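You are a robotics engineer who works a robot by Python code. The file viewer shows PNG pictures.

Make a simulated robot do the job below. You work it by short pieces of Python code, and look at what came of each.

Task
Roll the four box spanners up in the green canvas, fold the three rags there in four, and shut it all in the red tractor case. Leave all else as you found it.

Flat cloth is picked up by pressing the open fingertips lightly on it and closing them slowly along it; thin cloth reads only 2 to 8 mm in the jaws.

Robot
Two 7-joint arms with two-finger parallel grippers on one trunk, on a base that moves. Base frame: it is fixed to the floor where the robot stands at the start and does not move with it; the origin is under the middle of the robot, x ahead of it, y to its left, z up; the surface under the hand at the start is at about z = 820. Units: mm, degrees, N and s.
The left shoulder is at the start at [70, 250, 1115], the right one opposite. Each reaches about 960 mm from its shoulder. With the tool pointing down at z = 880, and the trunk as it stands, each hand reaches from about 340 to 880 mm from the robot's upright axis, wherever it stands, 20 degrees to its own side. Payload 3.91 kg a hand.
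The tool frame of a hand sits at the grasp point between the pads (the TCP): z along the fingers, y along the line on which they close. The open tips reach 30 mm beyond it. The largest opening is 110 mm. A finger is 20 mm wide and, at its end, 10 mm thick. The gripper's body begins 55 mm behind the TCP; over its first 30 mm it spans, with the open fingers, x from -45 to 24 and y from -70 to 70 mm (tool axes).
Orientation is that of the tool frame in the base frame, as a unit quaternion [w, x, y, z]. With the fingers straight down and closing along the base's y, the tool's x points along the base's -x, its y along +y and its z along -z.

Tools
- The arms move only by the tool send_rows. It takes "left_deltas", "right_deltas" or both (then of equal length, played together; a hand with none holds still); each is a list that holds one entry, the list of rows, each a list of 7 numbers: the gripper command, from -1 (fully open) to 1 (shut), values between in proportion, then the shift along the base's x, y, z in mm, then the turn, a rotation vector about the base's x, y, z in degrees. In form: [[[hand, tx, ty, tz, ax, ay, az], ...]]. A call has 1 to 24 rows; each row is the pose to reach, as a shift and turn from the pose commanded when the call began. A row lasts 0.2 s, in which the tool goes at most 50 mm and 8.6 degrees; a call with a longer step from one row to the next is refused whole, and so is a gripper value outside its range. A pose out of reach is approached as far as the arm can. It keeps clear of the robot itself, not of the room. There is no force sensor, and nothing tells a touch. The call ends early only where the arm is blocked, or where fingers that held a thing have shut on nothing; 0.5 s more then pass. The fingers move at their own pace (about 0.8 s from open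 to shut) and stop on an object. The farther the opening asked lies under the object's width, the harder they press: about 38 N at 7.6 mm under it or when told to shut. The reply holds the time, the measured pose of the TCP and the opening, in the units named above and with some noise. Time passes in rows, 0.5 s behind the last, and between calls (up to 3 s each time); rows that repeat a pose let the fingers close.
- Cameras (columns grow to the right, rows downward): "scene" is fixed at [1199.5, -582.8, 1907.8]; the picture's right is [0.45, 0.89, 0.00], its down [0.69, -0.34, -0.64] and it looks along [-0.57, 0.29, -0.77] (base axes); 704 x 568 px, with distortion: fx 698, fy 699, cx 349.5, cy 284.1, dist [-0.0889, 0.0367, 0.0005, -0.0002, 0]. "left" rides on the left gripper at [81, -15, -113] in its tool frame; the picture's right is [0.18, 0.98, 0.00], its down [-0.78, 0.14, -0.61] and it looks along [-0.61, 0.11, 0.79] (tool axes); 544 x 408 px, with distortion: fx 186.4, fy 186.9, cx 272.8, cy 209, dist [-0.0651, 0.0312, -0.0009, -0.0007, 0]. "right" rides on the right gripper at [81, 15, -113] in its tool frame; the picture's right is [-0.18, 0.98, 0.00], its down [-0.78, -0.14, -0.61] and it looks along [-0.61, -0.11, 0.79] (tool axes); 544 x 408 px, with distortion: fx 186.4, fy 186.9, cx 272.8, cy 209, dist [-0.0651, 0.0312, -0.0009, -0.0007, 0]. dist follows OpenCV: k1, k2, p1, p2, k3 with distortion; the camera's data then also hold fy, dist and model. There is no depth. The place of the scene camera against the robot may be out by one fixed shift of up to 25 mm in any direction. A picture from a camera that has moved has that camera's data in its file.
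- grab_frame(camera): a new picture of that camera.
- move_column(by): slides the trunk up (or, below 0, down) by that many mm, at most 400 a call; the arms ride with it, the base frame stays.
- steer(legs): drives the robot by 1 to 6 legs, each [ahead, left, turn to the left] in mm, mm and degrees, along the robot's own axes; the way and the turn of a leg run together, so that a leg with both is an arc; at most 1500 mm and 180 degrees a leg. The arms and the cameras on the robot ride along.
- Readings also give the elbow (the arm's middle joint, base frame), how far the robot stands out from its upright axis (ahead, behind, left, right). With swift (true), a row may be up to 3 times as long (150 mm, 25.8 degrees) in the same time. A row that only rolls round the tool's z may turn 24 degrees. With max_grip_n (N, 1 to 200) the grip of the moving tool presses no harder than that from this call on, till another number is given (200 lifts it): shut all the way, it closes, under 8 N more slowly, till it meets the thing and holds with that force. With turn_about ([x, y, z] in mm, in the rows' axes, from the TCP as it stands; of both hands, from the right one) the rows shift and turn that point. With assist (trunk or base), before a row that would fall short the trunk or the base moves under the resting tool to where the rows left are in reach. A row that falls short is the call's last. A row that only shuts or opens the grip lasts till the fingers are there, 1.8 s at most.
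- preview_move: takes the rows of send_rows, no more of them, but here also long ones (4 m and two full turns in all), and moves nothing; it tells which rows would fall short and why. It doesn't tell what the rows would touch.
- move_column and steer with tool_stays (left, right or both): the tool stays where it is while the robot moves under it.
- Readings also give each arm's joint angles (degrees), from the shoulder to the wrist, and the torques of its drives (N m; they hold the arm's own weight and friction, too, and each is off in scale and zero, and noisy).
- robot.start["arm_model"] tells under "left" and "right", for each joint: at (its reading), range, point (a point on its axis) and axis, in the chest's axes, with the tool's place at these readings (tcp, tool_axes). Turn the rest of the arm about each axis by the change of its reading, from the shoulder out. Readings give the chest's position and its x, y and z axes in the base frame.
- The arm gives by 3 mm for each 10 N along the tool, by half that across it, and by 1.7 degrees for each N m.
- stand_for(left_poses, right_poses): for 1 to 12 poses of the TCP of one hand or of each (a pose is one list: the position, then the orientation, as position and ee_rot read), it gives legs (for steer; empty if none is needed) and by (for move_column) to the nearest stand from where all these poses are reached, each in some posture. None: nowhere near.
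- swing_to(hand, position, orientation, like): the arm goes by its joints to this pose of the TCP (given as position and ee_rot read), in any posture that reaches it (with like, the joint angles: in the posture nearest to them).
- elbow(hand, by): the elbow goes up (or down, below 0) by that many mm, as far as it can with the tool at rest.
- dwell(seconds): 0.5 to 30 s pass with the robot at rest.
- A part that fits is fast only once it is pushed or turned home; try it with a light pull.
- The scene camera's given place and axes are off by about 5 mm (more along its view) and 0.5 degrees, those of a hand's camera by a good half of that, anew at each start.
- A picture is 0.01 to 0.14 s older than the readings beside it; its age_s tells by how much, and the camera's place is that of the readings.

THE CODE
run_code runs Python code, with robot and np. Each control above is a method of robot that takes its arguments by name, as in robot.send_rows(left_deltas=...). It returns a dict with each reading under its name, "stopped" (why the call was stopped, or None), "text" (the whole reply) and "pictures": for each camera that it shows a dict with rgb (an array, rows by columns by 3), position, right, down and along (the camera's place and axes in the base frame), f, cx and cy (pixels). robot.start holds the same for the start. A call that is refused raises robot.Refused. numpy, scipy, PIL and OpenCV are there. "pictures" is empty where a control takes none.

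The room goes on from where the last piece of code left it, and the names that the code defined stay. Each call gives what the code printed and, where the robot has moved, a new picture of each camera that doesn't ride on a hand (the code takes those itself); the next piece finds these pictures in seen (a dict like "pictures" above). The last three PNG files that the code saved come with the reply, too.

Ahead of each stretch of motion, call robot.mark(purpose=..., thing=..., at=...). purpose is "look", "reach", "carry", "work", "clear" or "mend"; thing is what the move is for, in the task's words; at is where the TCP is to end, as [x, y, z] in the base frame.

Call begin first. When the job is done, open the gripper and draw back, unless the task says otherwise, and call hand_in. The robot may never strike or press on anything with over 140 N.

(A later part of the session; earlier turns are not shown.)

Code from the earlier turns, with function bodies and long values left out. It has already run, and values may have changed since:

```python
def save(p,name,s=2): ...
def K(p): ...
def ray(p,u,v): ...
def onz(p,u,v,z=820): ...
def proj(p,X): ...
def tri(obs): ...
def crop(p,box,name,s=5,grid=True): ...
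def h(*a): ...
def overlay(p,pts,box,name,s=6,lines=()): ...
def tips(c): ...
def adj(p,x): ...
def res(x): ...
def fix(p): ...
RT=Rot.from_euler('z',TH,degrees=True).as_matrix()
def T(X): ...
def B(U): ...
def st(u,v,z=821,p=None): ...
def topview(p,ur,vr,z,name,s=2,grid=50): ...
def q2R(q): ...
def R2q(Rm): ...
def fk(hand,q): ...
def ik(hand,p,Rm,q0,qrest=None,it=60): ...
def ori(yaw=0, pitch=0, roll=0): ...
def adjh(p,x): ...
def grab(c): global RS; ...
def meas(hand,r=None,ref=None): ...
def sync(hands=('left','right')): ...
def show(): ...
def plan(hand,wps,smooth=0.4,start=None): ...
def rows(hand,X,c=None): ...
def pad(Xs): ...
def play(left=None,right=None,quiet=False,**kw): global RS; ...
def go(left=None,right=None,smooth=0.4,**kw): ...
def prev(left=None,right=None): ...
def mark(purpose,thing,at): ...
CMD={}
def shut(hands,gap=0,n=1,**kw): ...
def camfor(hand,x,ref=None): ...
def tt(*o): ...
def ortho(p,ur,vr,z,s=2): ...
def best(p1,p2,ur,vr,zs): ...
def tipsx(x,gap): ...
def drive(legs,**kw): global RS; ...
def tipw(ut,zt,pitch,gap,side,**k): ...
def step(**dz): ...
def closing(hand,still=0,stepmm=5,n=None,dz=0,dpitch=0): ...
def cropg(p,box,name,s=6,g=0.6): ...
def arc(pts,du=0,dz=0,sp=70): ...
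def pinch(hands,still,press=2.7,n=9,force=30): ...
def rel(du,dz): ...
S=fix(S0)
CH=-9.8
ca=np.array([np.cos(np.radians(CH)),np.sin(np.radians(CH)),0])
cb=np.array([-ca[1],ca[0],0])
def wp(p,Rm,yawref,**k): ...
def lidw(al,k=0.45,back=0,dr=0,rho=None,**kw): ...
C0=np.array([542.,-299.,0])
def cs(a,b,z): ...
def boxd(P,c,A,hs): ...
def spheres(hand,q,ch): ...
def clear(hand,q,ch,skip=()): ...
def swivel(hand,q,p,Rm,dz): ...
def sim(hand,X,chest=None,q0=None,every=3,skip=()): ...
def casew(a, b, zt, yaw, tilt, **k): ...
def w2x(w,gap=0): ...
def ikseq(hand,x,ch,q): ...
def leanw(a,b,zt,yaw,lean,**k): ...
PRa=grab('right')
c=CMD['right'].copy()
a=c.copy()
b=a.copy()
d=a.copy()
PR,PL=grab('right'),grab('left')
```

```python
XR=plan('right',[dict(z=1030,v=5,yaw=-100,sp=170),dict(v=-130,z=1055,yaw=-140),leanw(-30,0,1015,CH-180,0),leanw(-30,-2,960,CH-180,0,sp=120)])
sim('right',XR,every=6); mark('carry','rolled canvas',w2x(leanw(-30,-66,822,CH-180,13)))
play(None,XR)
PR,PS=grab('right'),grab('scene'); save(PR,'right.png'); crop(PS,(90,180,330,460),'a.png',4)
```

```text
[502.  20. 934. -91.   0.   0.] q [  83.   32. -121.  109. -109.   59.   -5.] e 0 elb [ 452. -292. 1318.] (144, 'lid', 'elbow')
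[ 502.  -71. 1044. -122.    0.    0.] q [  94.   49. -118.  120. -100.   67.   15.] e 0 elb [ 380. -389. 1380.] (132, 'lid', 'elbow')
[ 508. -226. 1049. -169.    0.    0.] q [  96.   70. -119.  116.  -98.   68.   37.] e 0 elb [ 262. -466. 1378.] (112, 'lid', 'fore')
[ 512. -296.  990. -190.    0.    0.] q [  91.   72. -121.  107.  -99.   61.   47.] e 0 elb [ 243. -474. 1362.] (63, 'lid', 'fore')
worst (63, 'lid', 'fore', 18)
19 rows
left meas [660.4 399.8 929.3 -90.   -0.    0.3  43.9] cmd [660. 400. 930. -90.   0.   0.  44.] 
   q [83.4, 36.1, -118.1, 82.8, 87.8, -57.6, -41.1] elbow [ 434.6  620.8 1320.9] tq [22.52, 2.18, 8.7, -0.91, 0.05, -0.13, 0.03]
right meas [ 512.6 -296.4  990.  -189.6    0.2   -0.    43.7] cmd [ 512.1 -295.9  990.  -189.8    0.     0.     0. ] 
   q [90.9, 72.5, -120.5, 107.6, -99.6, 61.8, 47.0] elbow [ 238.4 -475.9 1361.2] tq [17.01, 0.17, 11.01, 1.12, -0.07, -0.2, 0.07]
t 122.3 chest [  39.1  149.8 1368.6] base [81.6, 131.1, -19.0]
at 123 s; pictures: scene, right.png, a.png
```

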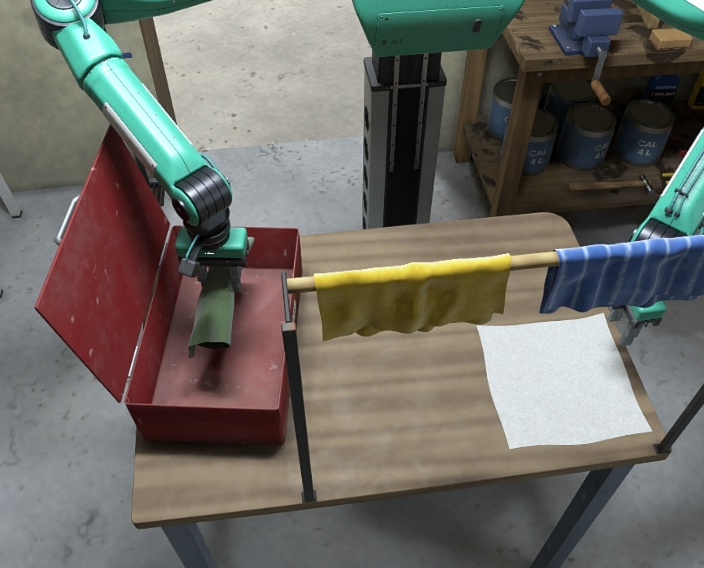

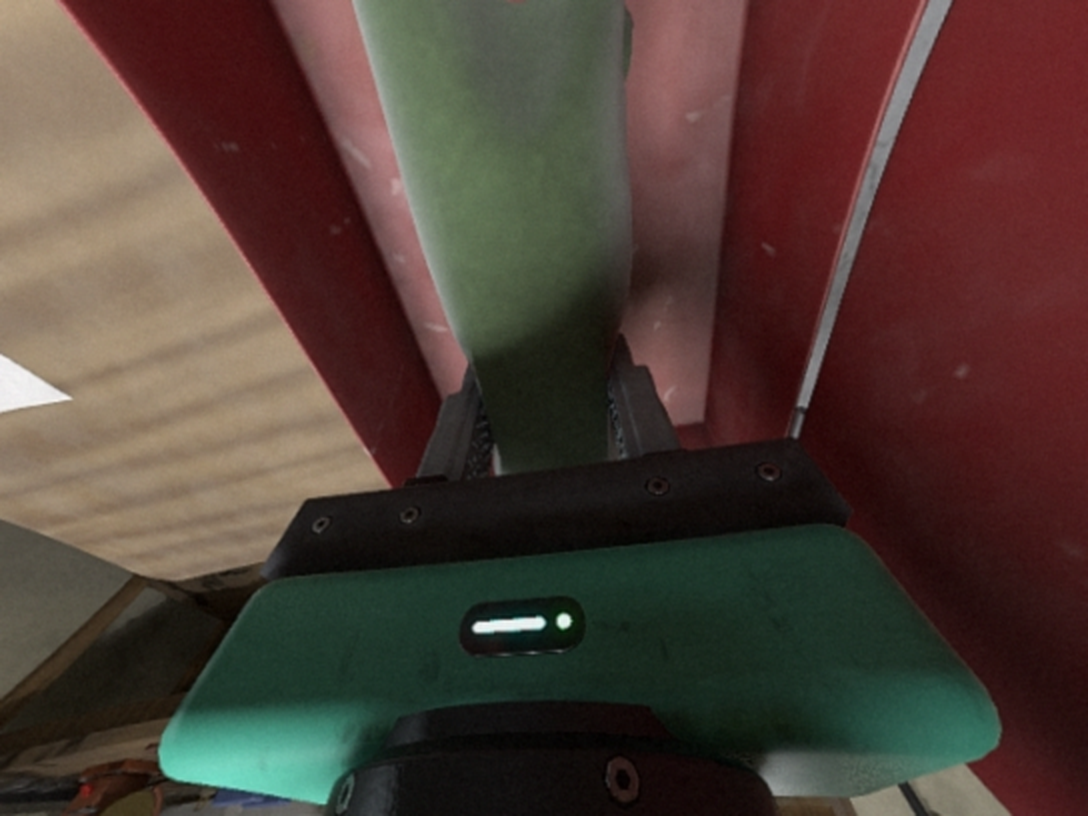

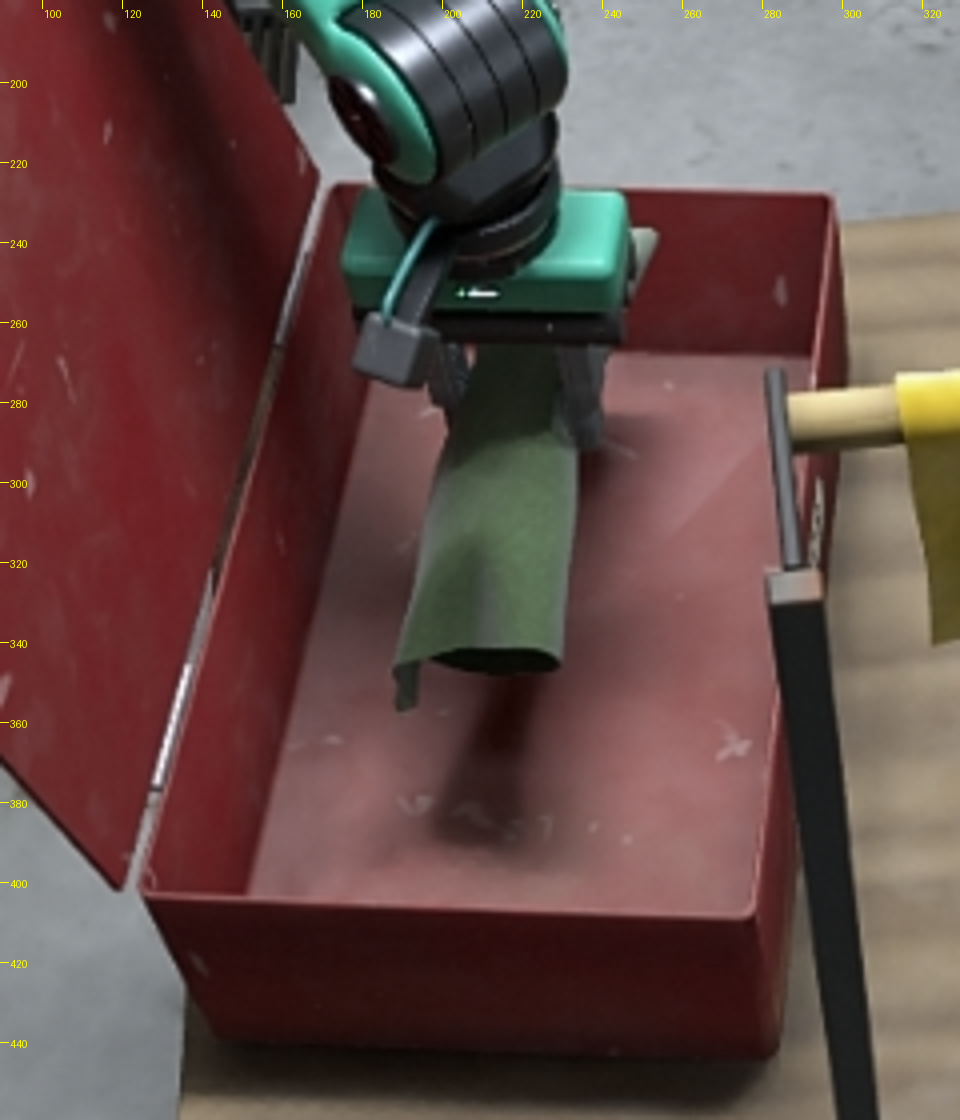

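```python
def tc(U): U=np.array(U)-C0; return np.array([U@ca,U@cb,U[2]])
for z in (936,940):
    print(z,'left rim',[tc(T(onz(PR,*h(*a),z))) for a in((58,0),(240,260),(390,487))],'right rim',[tc(T(onz(PR,*h(*a),z))) for a in((918,5),(850,215),(795,410))])
for z in (815,820,825):
    print(z,'floor L',[tc(T(onz(PR,*h(*a),z))) for a in((272,5),(365,220),(440,395))],'floor R',[tc(T(onz(PR,*h(*a),z))) for a in((748,5),(720,240),(704,422))])
print('scene rim',[tc(st(*a,939)) for a in((126,402),(277,408),(172,226),(297,228))])
print('scene floor',[tc(st(*a,820)) for a in((151,402),(183,267),(292,268))])
for z in (900,910,920,930,960): print(z,tc(st(190,357,z)),tc(st(229,345,z)))
```

```text
936 left rim [array([ 97.5, 119.8, 936. ]), array([ 29.7, 122.3, 936. ]), array([-117.3,  120.7,  936. ])] right rim [array([  55.2, -129.1,  936. ]), array([   1.2, -130.7,  936. ]), array([ -98.6, -131.4,  936. ])]
940 left rim [array([ 96.3, 116.5, 940. ]), array([ 30.1, 119. , 940. ]), array([-113.3,  117.4,  940. ])] right rim [array([  55.1, -126.3,  940. ]), array([   2.3, -127.9,  940. ]), array([ -95. , -128.5,  940. ])]
815 floor L [array([122.9, 117.1, 815. ]), array([ 22.8, 118. , 815. ]), array([-128. ,  117.4,  815. ])] floor R [array([  80.1, -129.2,  815. ]), array([ -35. , -127.4,  815. ]), array([-206. , -128.7,  815. ])]
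820 floor L [array([121.6, 114.8, 820. ]), array([ 23.2, 115.7, 820. ]), array([-124.9,  115.1,  820. ])] floor R [array([  79.5, -127.2,  820. ]), array([ -33.5, -125.4,  820. ]), array([-201.5, -126.7,  820. ])]
825 floor L [array([120.3, 112.5, 825. ]), array([ 23.7, 113.4, 825. ]), array([-121.8,  112.8,  825. ])] floor R [array([  79. , -125.2,  825. ]), array([ -32.1, -123.5,  825. ]), array([-197. , -124.7,  825. ])]
scene rim [array([ 195.2, -119.2,  939. ]), array([196. , 120.3, 939. ]), array([-193.6, -123. ,  939. ]), array([-195.8,  118.9,  939. ])]
scene floor [array([ 124.9, -120.8,  820. ]), array([-193.4, -123.2,  820. ]), array([-198.3,  101.6,  820. ])]
900 [ 80.4 -44.4 900. ] [ 52.9  19.2 900. ]
910 [ 87.  -41.4 910. ] [ 59.8  21.5 910. ]
920 [ 93.7 -38.4 920. ] [ 66.8  23.9 920. ]
930 [100.4 -35.4 930. ] [ 73.7  26.2 930. ]
960 [120.4 -26.4 960. ] [ 94.6  33.3 960. ]
at 123 s; pictures: none, as the robot has not moved
```

```python
Y=CH-180
XR=plan('right',[leanw(-30,0,880,Y,0,sp=110),leanw(-30,-12,862,Y,2,sp=60),leanw(-30,-38,846,Y,5,sp=55),leanw(-30,-62,834,Y,8,sp=55),leanw(-30,-71,826,Y,9,sp=35)],smooth=0.3)
sim('right',XR,every=5); play(None,XR)
PR,PS=grab('right'),grab('scene'); save(PR,'right.png'); crop(PS,(90,180,330,460),'a.png',4)
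```

```text
[ 512. -296.  982. -190.    0.    0.] q [  90.   72. -121.  107. -100.   60.   47.] e 0 elb [ 246. -474. 1359.] (59, 'lid', 'fore')
[ 511. -304.  894. -190.    0.   -2.] q [  81.   65. -124.   98. -104.   50.   49.] e 0 elb [ 283. -455. 1330.] (29, 'lid', 'fore')
[ 503. -349.  864. -190.    1.   -8.] q [  78.   64. -126.   93. -107.   50.   49.] e 0 elb [ 286. -453. 1321.] (12, 'lid', 'fore')
[ 501. -359.  856. -190.    2.   -9.] q [  77.   64. -127.   91. -108.   49.   49.] e 0 elb [ 288. -451. 1318.] (5, 'wallR', 'body')
worst (5, 'wallR', 'body', 13)
14 rows
left meas [659.9 400.6 929.1 -90.   -0.    0.3  43.9] cmd [660. 400. 930. -90.   0.   0.  44.] 
   q [83.3, 36.1, -118.1, 82.7, 87.9, -57.6, -41.2] elbow [ 434.7  621.2 1320.1] tq [22.99, 3.39, 8.03, -0.96, -0.03, -0.14, 0.14]
right meas [ 502.  -356.6  860.4 -189.6    1.3   -8.4   43.5] cmd [ 501.2 -359.2  855.6 -189.7    1.5   -8.9    0. ] 
   q [75.9, 65.4, -122.7, 92.8, -109.2, 51.1, 48.8] elbow [ 275.6 -455.9 1314.1] tq [13.49, 6.31, 4.88, -1.02, -0.54, 0.48, 0.08]
t 125.8 chest [  38.2  151.2 1368.2] base [81.6, 131.1, -18.9]
at 126 s; pictures: scene, right.png, a.png
```

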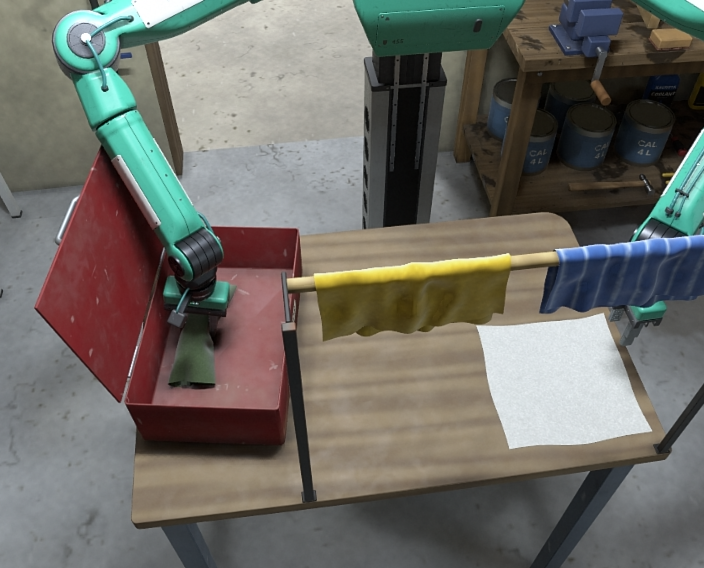

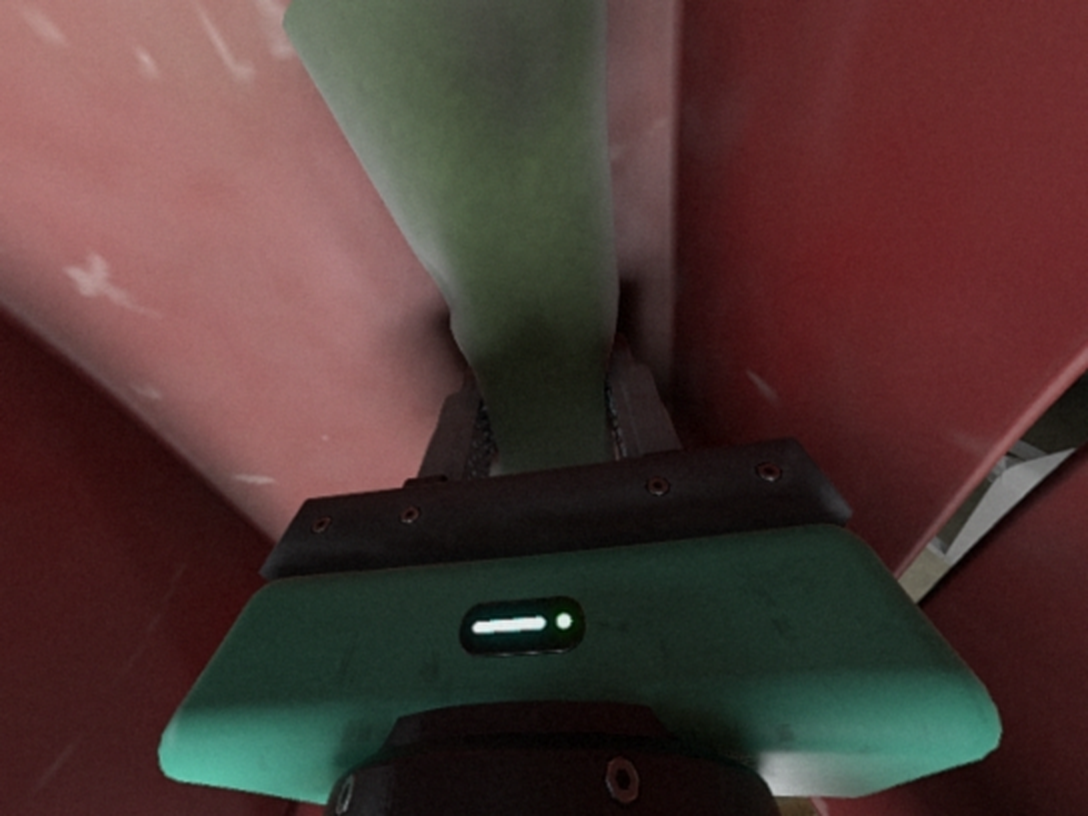

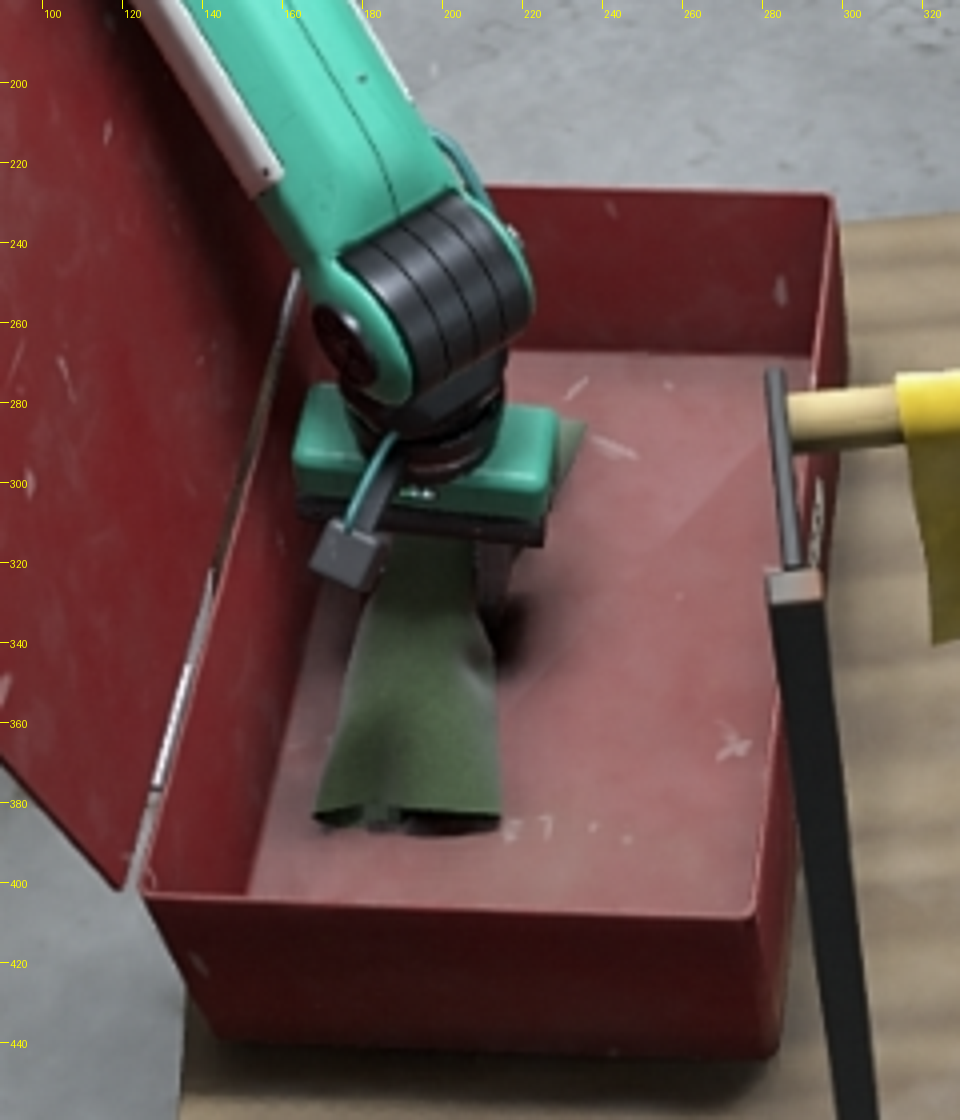

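```python
mark('clear','rolled canvas',w2x(leanw(-30,0,990,Y,0)))
a=w2x(leanw(-30,-68.5,831,Y,8.5),0); b=a.copy(); b[6]=52; c=a.copy(); c[6]=60
play(None,np.array([a,b,c]),quiet=True)
XR=plan('right',[leanw(-30,-60,885,Y,8.5,sp=80),leanw(-30,-10,985,Y,0,sp=160)])
play(None,XR)
PR,PS=grab('right'),grab('scene'); save(PR,'right.png'); crop(PS,(90,180,330,460),'a.png',4)
```

```text
9 rows
left meas [660.2 400.  929.2 -90.   -0.    0.3  43.9] cmd [660. 400. 930. -90.   0.   0.  44.] 
   q [83.4, 36.1, -118.1, 82.8, 87.9, -57.7, -41.1] elbow [ 434.5  621.  1320. ] tq [22.76, 3.38, 8.91, -1.06, -0.03, -0.21, 0.08]
right meas [ 510.5 -304.4 1014.2 -189.9    0.2    0.2   59.7] cmd [ 510.7 -303.7 1015.  -189.8    0.     0.    60. ] 
   q [90.4, 75.4, -115.8, 108.9, -98.5, 66.0, 45.0] elbow [ 220.2 -481.7 1360. ] tq [14.19, 1.09, 9.14, 1.25, -0.18, -0.3, 0.01]
t 129.9 chest [  38.4  150.2 1367.4] base [81.6, 131.1, -19.0]
at 130 s; pictures: scene, right.png, a.png
```

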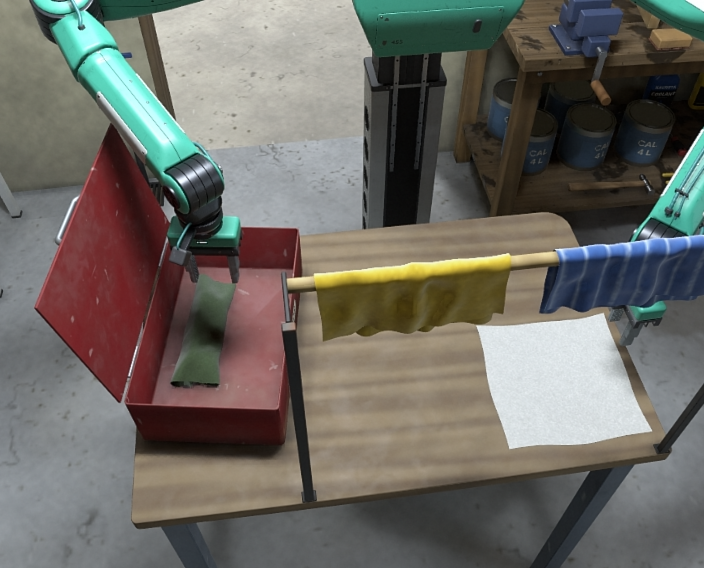

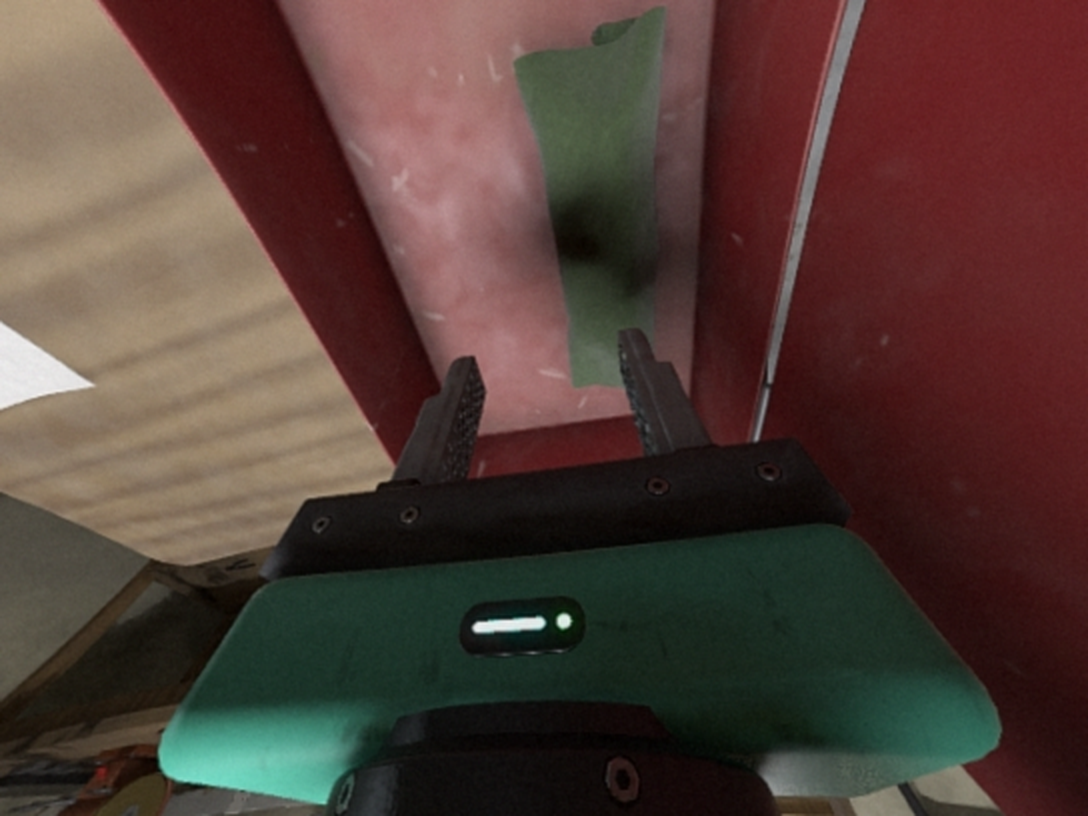

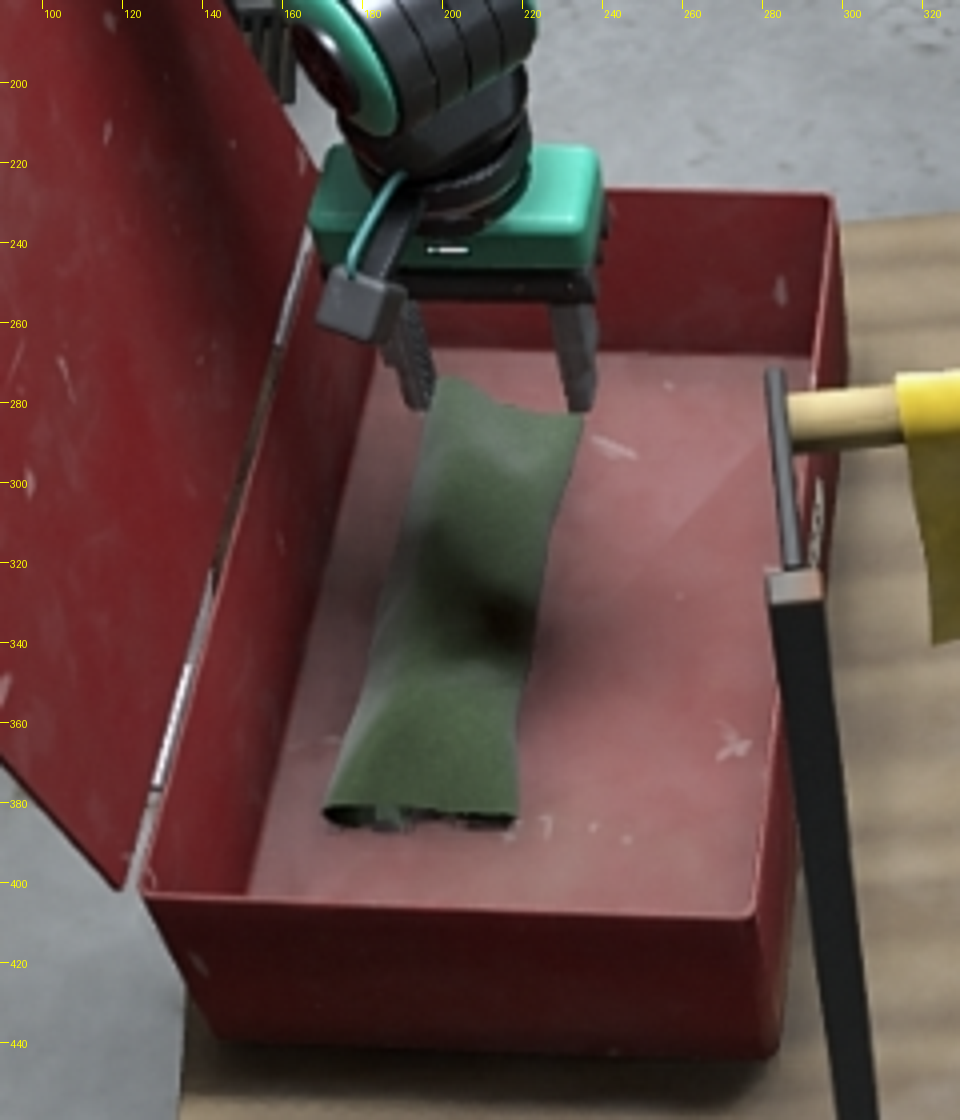

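```python
def topc(p,z,name,s=2.5,ar=(-210,210),br=(-140,140)):
    global RT
    pp=dict(p); return None
print('roll',[tc(T(onz(PR,*h(*a),830))) for a in((514,65),(666,8),(572,386),(556,240),(657,240))])
XR=plan('right',[dict(u=560,v=-100,z=1025,yaw=-150),dict(u=640,v=120,z=960,yaw=-105,gap=40),dict(u=688,v=186,z=885,yaw=-90,sp=150)])
XL=plan('left',[dict(t=1.5),dict(u=688,v=397,z=885,gap=40,sp=60)])
sim('right',XR,every=5); prev(XL,XR)
mark('reach','white rag',XR[-1]); play(XL,XR)
PL,PR,PS=grab('left'),grab('right'),grab('scene')
topview(PL,(530,850),(280,460),816,'a.png',3,grid=20); topview(PR,(530,850),(130,330),815,'b.png',3,grid=20); topview(S,(530,850),(130,460),817.5,'c.png',2.5,grid=20)
```

```text
roll [array([ 81.1, -10.3, 830. ]), array([ 87.3, -97.4, 830. ]), array([-147.8,  -11.8,  830. ]), array([-18.3, -18.4, 830. ]), array([-31.3, -92.1, 830. ])]
[ 513. -293. 1016. -188.    0.    0.] q [  90.   74. -116.  109.  -99.   66.   44.] e 0 elb [ 232. -478. 1361.] (71, 'lid', 'fore')
[ 560. -104. 1022. -151.    0.    0.] q [  89.   50. -114.  109.  -98.   67.   32.] e 0 elb [ 377. -392. 1358.] (98, 'yellow', 'cam')
[ 628.   87.  970. -112.    0.    0.] q [  83.   20. -112.   85.  -95.   66.   -0.] e 0 elb [ 483. -217. 1314.] (72, 'yellow', 'wrist')
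[687. 184. 887. -90.   0.   0.] q [  72.   -0. -111.   52.  -92.   63.  -34.] e 0 elb [ 484.  -78. 1243.] (29, 'blue', 'wrist')
[688. 186. 885. -90.   0.   0.] q [  72.   -1. -110.   51.  -92.   63.  -35.] e 0 elb [ 483.  -74. 1241.] (29, 'blue', 'wrist')
worst (29, 'blue', 'wrist', 14)
every row is in reach
17 rows
left meas [688.1 398.2 883.9 -90.   -0.    0.3  41. ] cmd [688. 397. 885. -90.   0.   0.  40.] 
   q [77.7, 31.1, -116.3, 71.6, 89.3, -55.8, -46.6] elbow [ 446.7  591.4 1285.7] tq [23.7, 2.81, 8.31, -1.18, 0.03, -0.13, 0.09]
right meas [687.8 187.5 884.7 -90.4   0.2  -0.3  40.1] cmd [688. 186. 885. -90.   0.   0.  40.] 
   q [72.4, -0.6, -110.1, 52.0, -92.7, 64.0, -33.4] elbow [ 482.   -77.4 1242. ] tq [27.93, -0.92, 7.12, 0.31, -0.16, -0.29, 0.06]
t 133.7 chest [  39.9  152.6 1368.9] base [81.6, 131.1, -19.0]
at 134 s; pictures: scene, a.png, b.png, c.png
```

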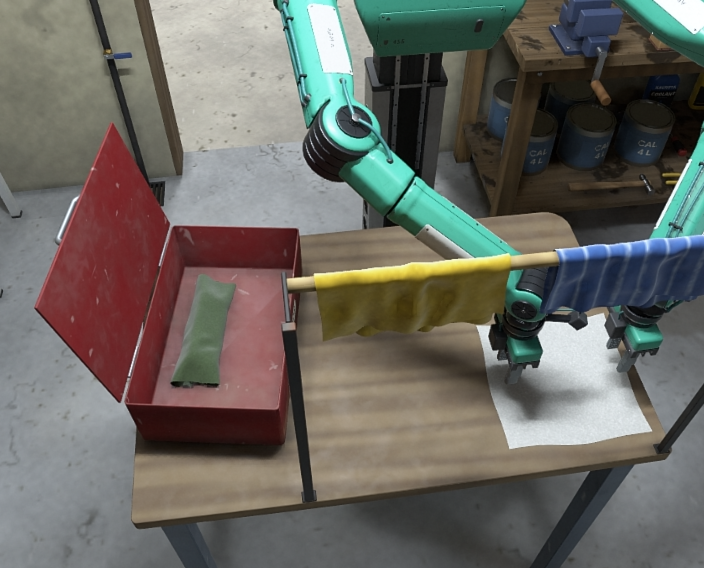

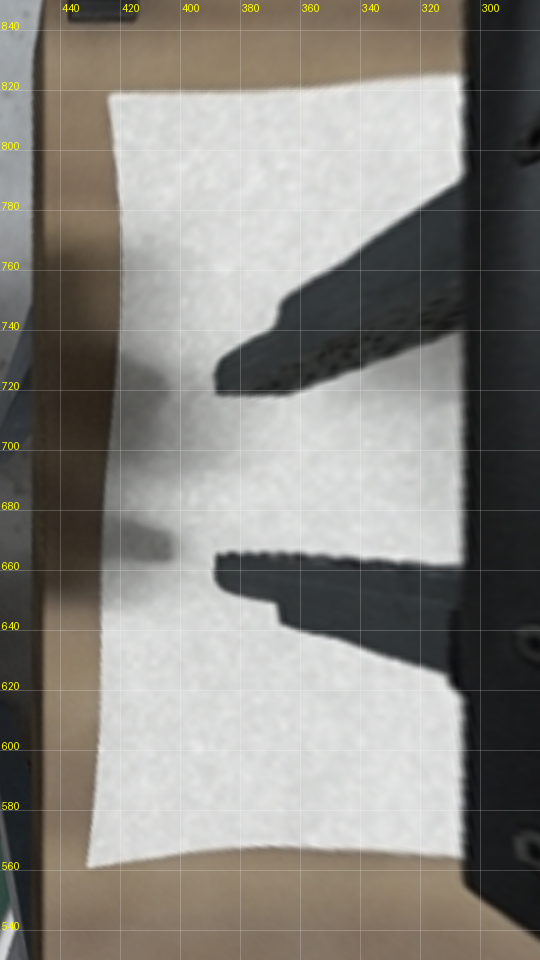

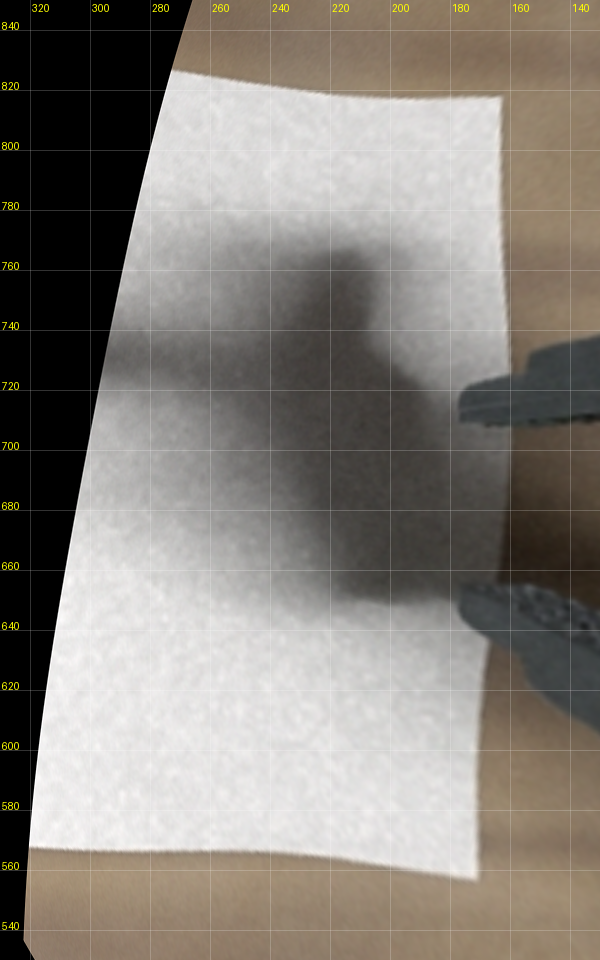

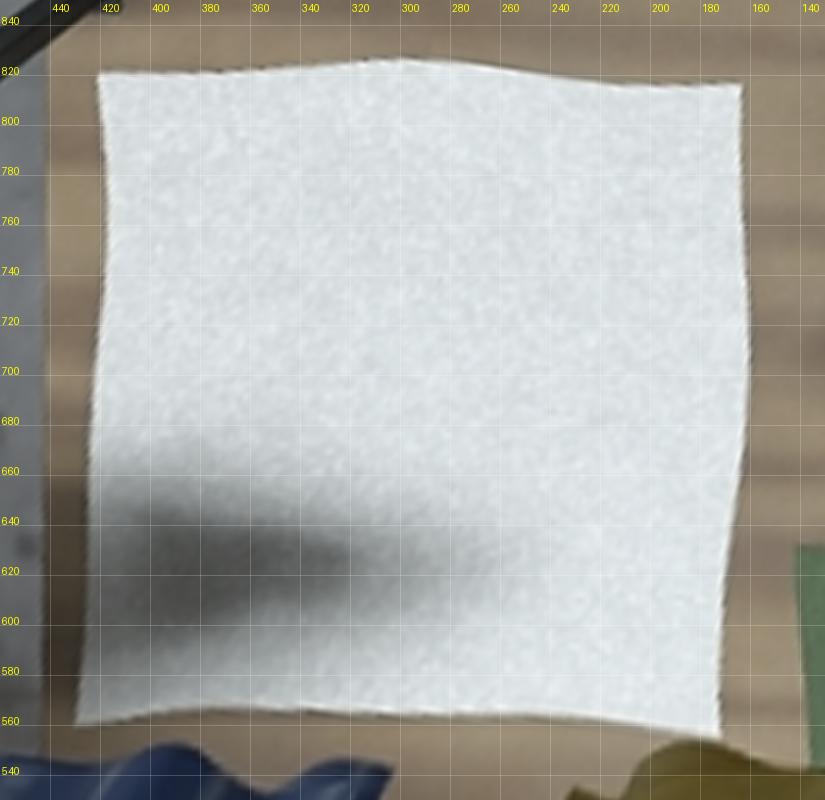

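```python
def touch(tl=None,tr=None,zl=843,zr=842):
    L_=None if tl is None else [dict(**tl,z=zl+11,sp=70),dict(z=zl,sp=22)]
    R_=None if tr is None else [dict(**tr,z=zr+11,sp=70),dict(z=zr,sp=22)]
    go(L_,R_,smooth=0.2,quiet=True)
    out={hd:round(meas(hd)[2]-CMD[hd][2],1) for hd,t in(('left',tl),('right',tr)) if t is not None}
    print('lag',out,[meas(hd) for hd in out]); return out
lag=touch(dict(u=692,v=399),dict(u=688.7,v=183.5),843,842)
```

```text
lag {'left': np.float64(3.5), 'right': np.float64(3.0)} [array([692.3, 399.8, 846.5, -90.1,   0.3,  -0.1,  40. ]), array([689.2, 184.7, 845. , -89.8,   0.3,  -0.5,  40.1])]
at 136 s; pictures: scene
```

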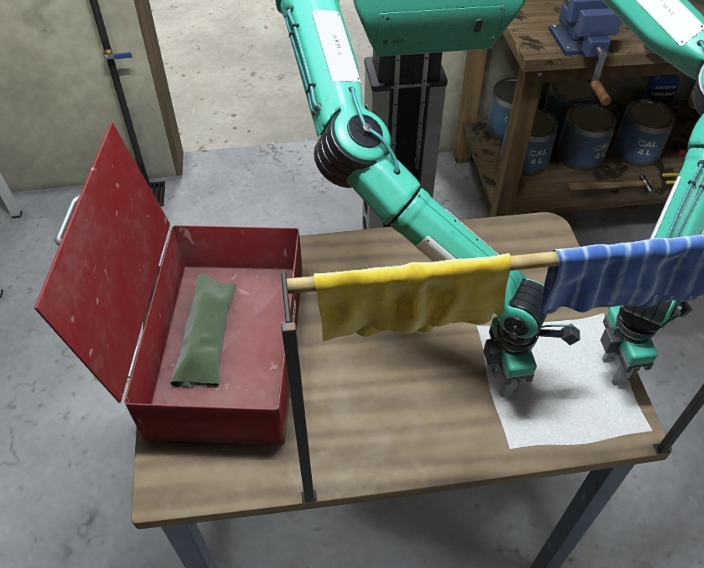

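```python
mark('work','white rag',CMD['right'])
pinch(['left','right'],0,press=2.5,n=8)
PL,PR=grab('left'),grab('right'); save(PL,'left.png'); save(PR,'right.png')
```

```text
8 rows
left meas [692.7 399.9 846.6 -90.    0.   -0.    1.9] cmd [692. 399. 844. -90.   0.   0.   0.] 
   q [73.9, 28.4, -116.4, 65.0, 90.5, -53.2, -49.8] elbow [ 448.   574.9 1260.2] tq [19.93, 4.45, 4.83, -1.11, -0.07, -0.18, 0.05]
right meas [689.8 185.2 845.3 -90.    0.2  -0.3   2. ] cmd [688.7 183.5 842.5 -90.    0.    0.    0. ] 
   q [68.3, -3.3, -110.3, 44.2, -92.8, 61.8, -38.1] elbow [ 470.2  -58.2 1215.1] tq [23.49, -1.79, 4.68, 0.37, 0.02, -0.24, 0.07]
t 138.6 chest [  38.6  152.3 1368. ] base [81.6, 131.1, -19.0]
at 139 s; pictures: scene, left.png, right.png
```

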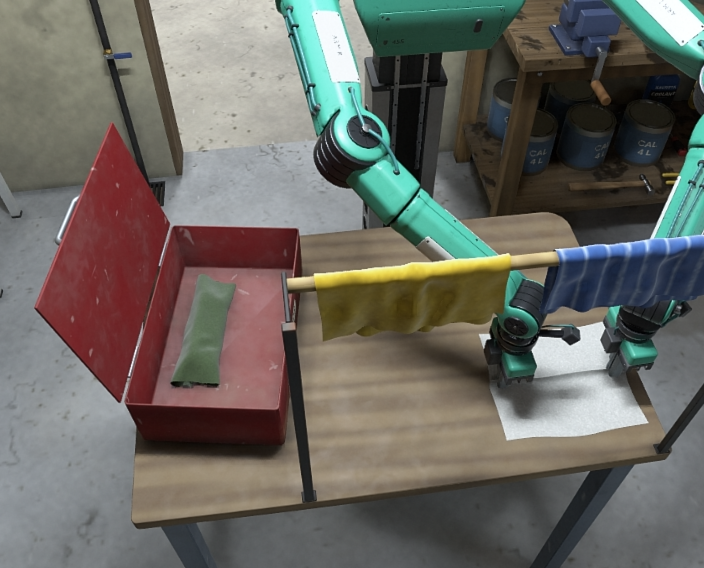

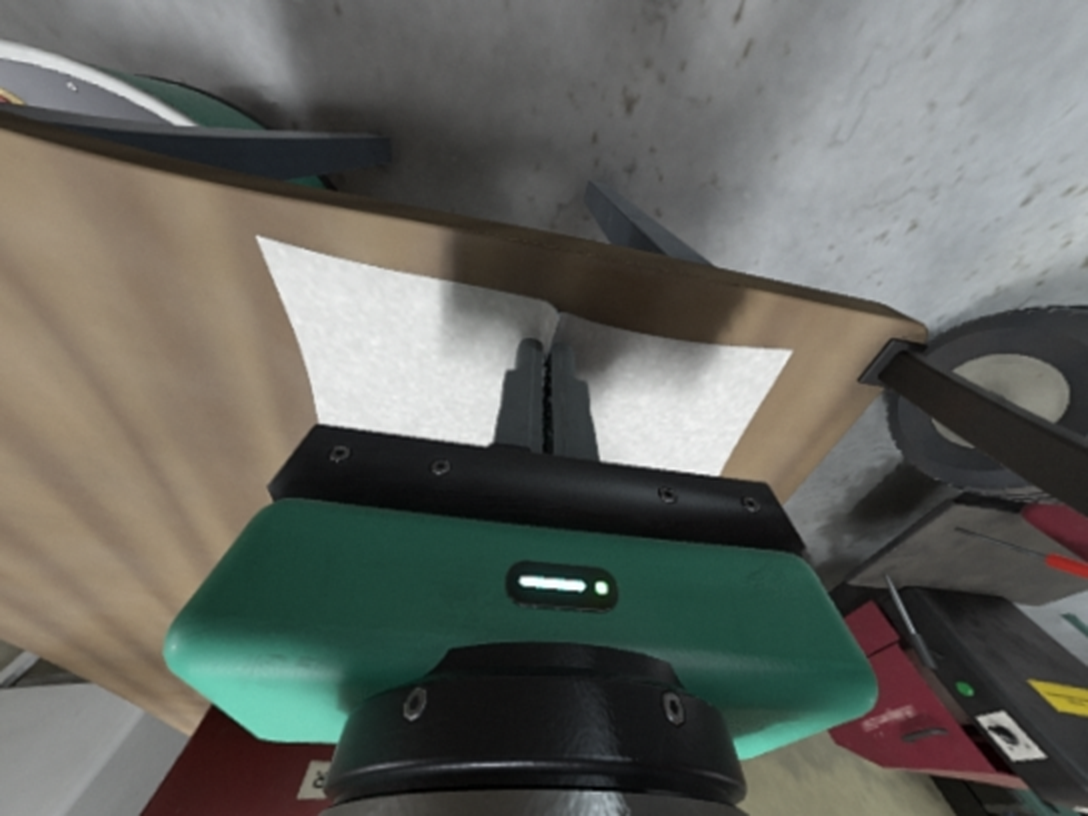

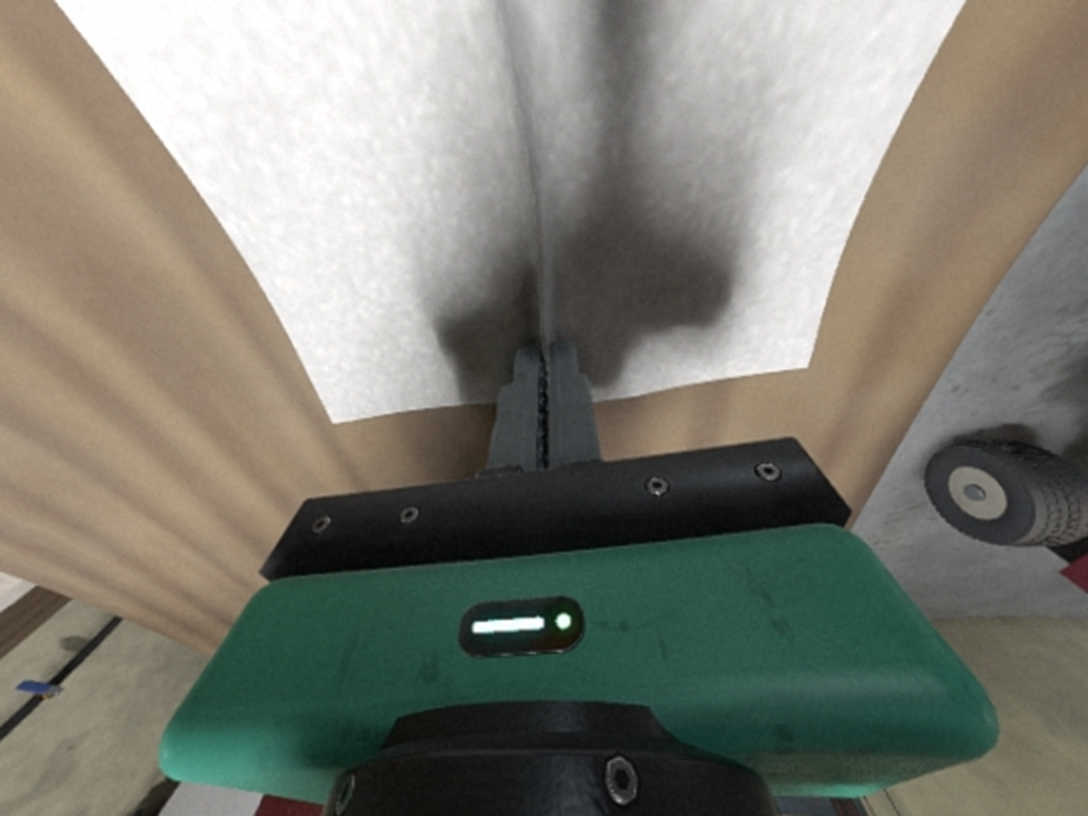

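```python
def two(pts,vl,vr,dul=0,dur=0,dzl=0,dzr=0):
    Lw=[dict(tipw(u+dul,z+dzl,p,0,0,sp=sp),v=vl+dv) for (u,dv,z,p,sp) in pts]
    Rw=[dict(tipw(u+dur,z+dzr,p,0,0,sp=sp),v=vr+dv) for (u,dv,z,p,sp) in pts]
    return plan('left',Lw),plan('right',Rw)
XL,XR=two([(691,0,850,-3,70),(696,-15,925,-10,110),(712,-70,960,-14,130),(716,-110,950,-14,110)],399,183.5,1,-2,0,-1.3)
sim('left',XL,every=5); sim('right',XR,every=5)
play(XL,XR)
PL,PR,PS=grab('left'),grab('right'),grab('scene'); save(PL,'left.png'); save(PR,'right.png'); crop(PS,(400,250,640,460),'a.png',4)
```

```text
[692. 399. 848. -90.  -0.   0.] q [  74.   28. -116.   64.   91.  -53.  -50.] e 0 elb [ 450.  574. 1258.] (53, 'blue', 'wrist')
[691. 388. 932. -90.  -8.   0.] q [  83.   34. -118.   81.   82.  -53.  -37.] e 0 elb [ 444.  610. 1318.] (35, 'blue', 'wrist')
[709. 301. 982. -90. -14.   0.] q [  87.   26. -117.   83.   76.  -55.  -25.] e 0 elb [ 470.  565. 1341.] (37, 'blue', 'wrist')
[710. 289. 979. -90. -14.   0.] q [  86.   25. -117.   82.   76.  -55.  -24.] e 0 elb [ 474.  555. 1338.] (36, 'blue', 'wrist')
worst (33, 'blue', 'wrist', 4)
[689. 184. 846. -90.  -0.   0.] q [  68.   -3. -110.   45.  -93.   61.  -38.] e 0 elb [ 472.  -60. 1215.] (56, 'blue', 'wrist')
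[688. 173. 931. -90.  -8.   0.] q [  78.    5. -112.   66. -100.   61.  -23.] e 0 elb [ 495. -115. 1281.] (38, 'blue', 'wrist')
[706.  85. 981. -90. -14.   0.] q [  85.   18. -114.   79. -105.   58.  -20.] e 0 elb [ 489. -201. 1327.] (40, 'yellow', 'wrist')
[707.  74. 978. -90. -14.   0.] q [  85.   19. -114.   80. -105.   58.  -21.] e 0 elb [ 486. -209. 1327.] (39, 'yellow', 'wrist')
worst (36, 'blue', 'wrist', 4)
13 rows
left meas [710.1 289.6 978.2 -89.9 -14.   -0.2   1.9] cmd [709.7 289.  979.1 -90.  -14.    0.    0. ] 
   q [86.7, 25.8, -116.6, 83.5, 75.4, -55.0, -23.6] elbow [ 471.7  558.5 1340. ] tq [23.76, 2.61, 8.65, -1.9, -0.3, -0.25, 0.04]
right meas [707.   73.9 977.6 -89.9 -13.9  -0.2   1.9] cmd [706.7  73.5 977.8 -90.  -14.    0.    0. ] 
   q [85.4, 18.5, -114.9, 80.2, -104.8, 57.7, -20.2] elbow [ 485.5 -210.1 1332.1] tq [26.89, 1.77, 8.73, -0.74, -0.34, -0.16, -0.02]
t 142.2 chest [  39.9  151.6 1370.2] base [81.6, 131.1, -19.0]
at 142 s; pictures: scene, left.png, right.png, a.png
```

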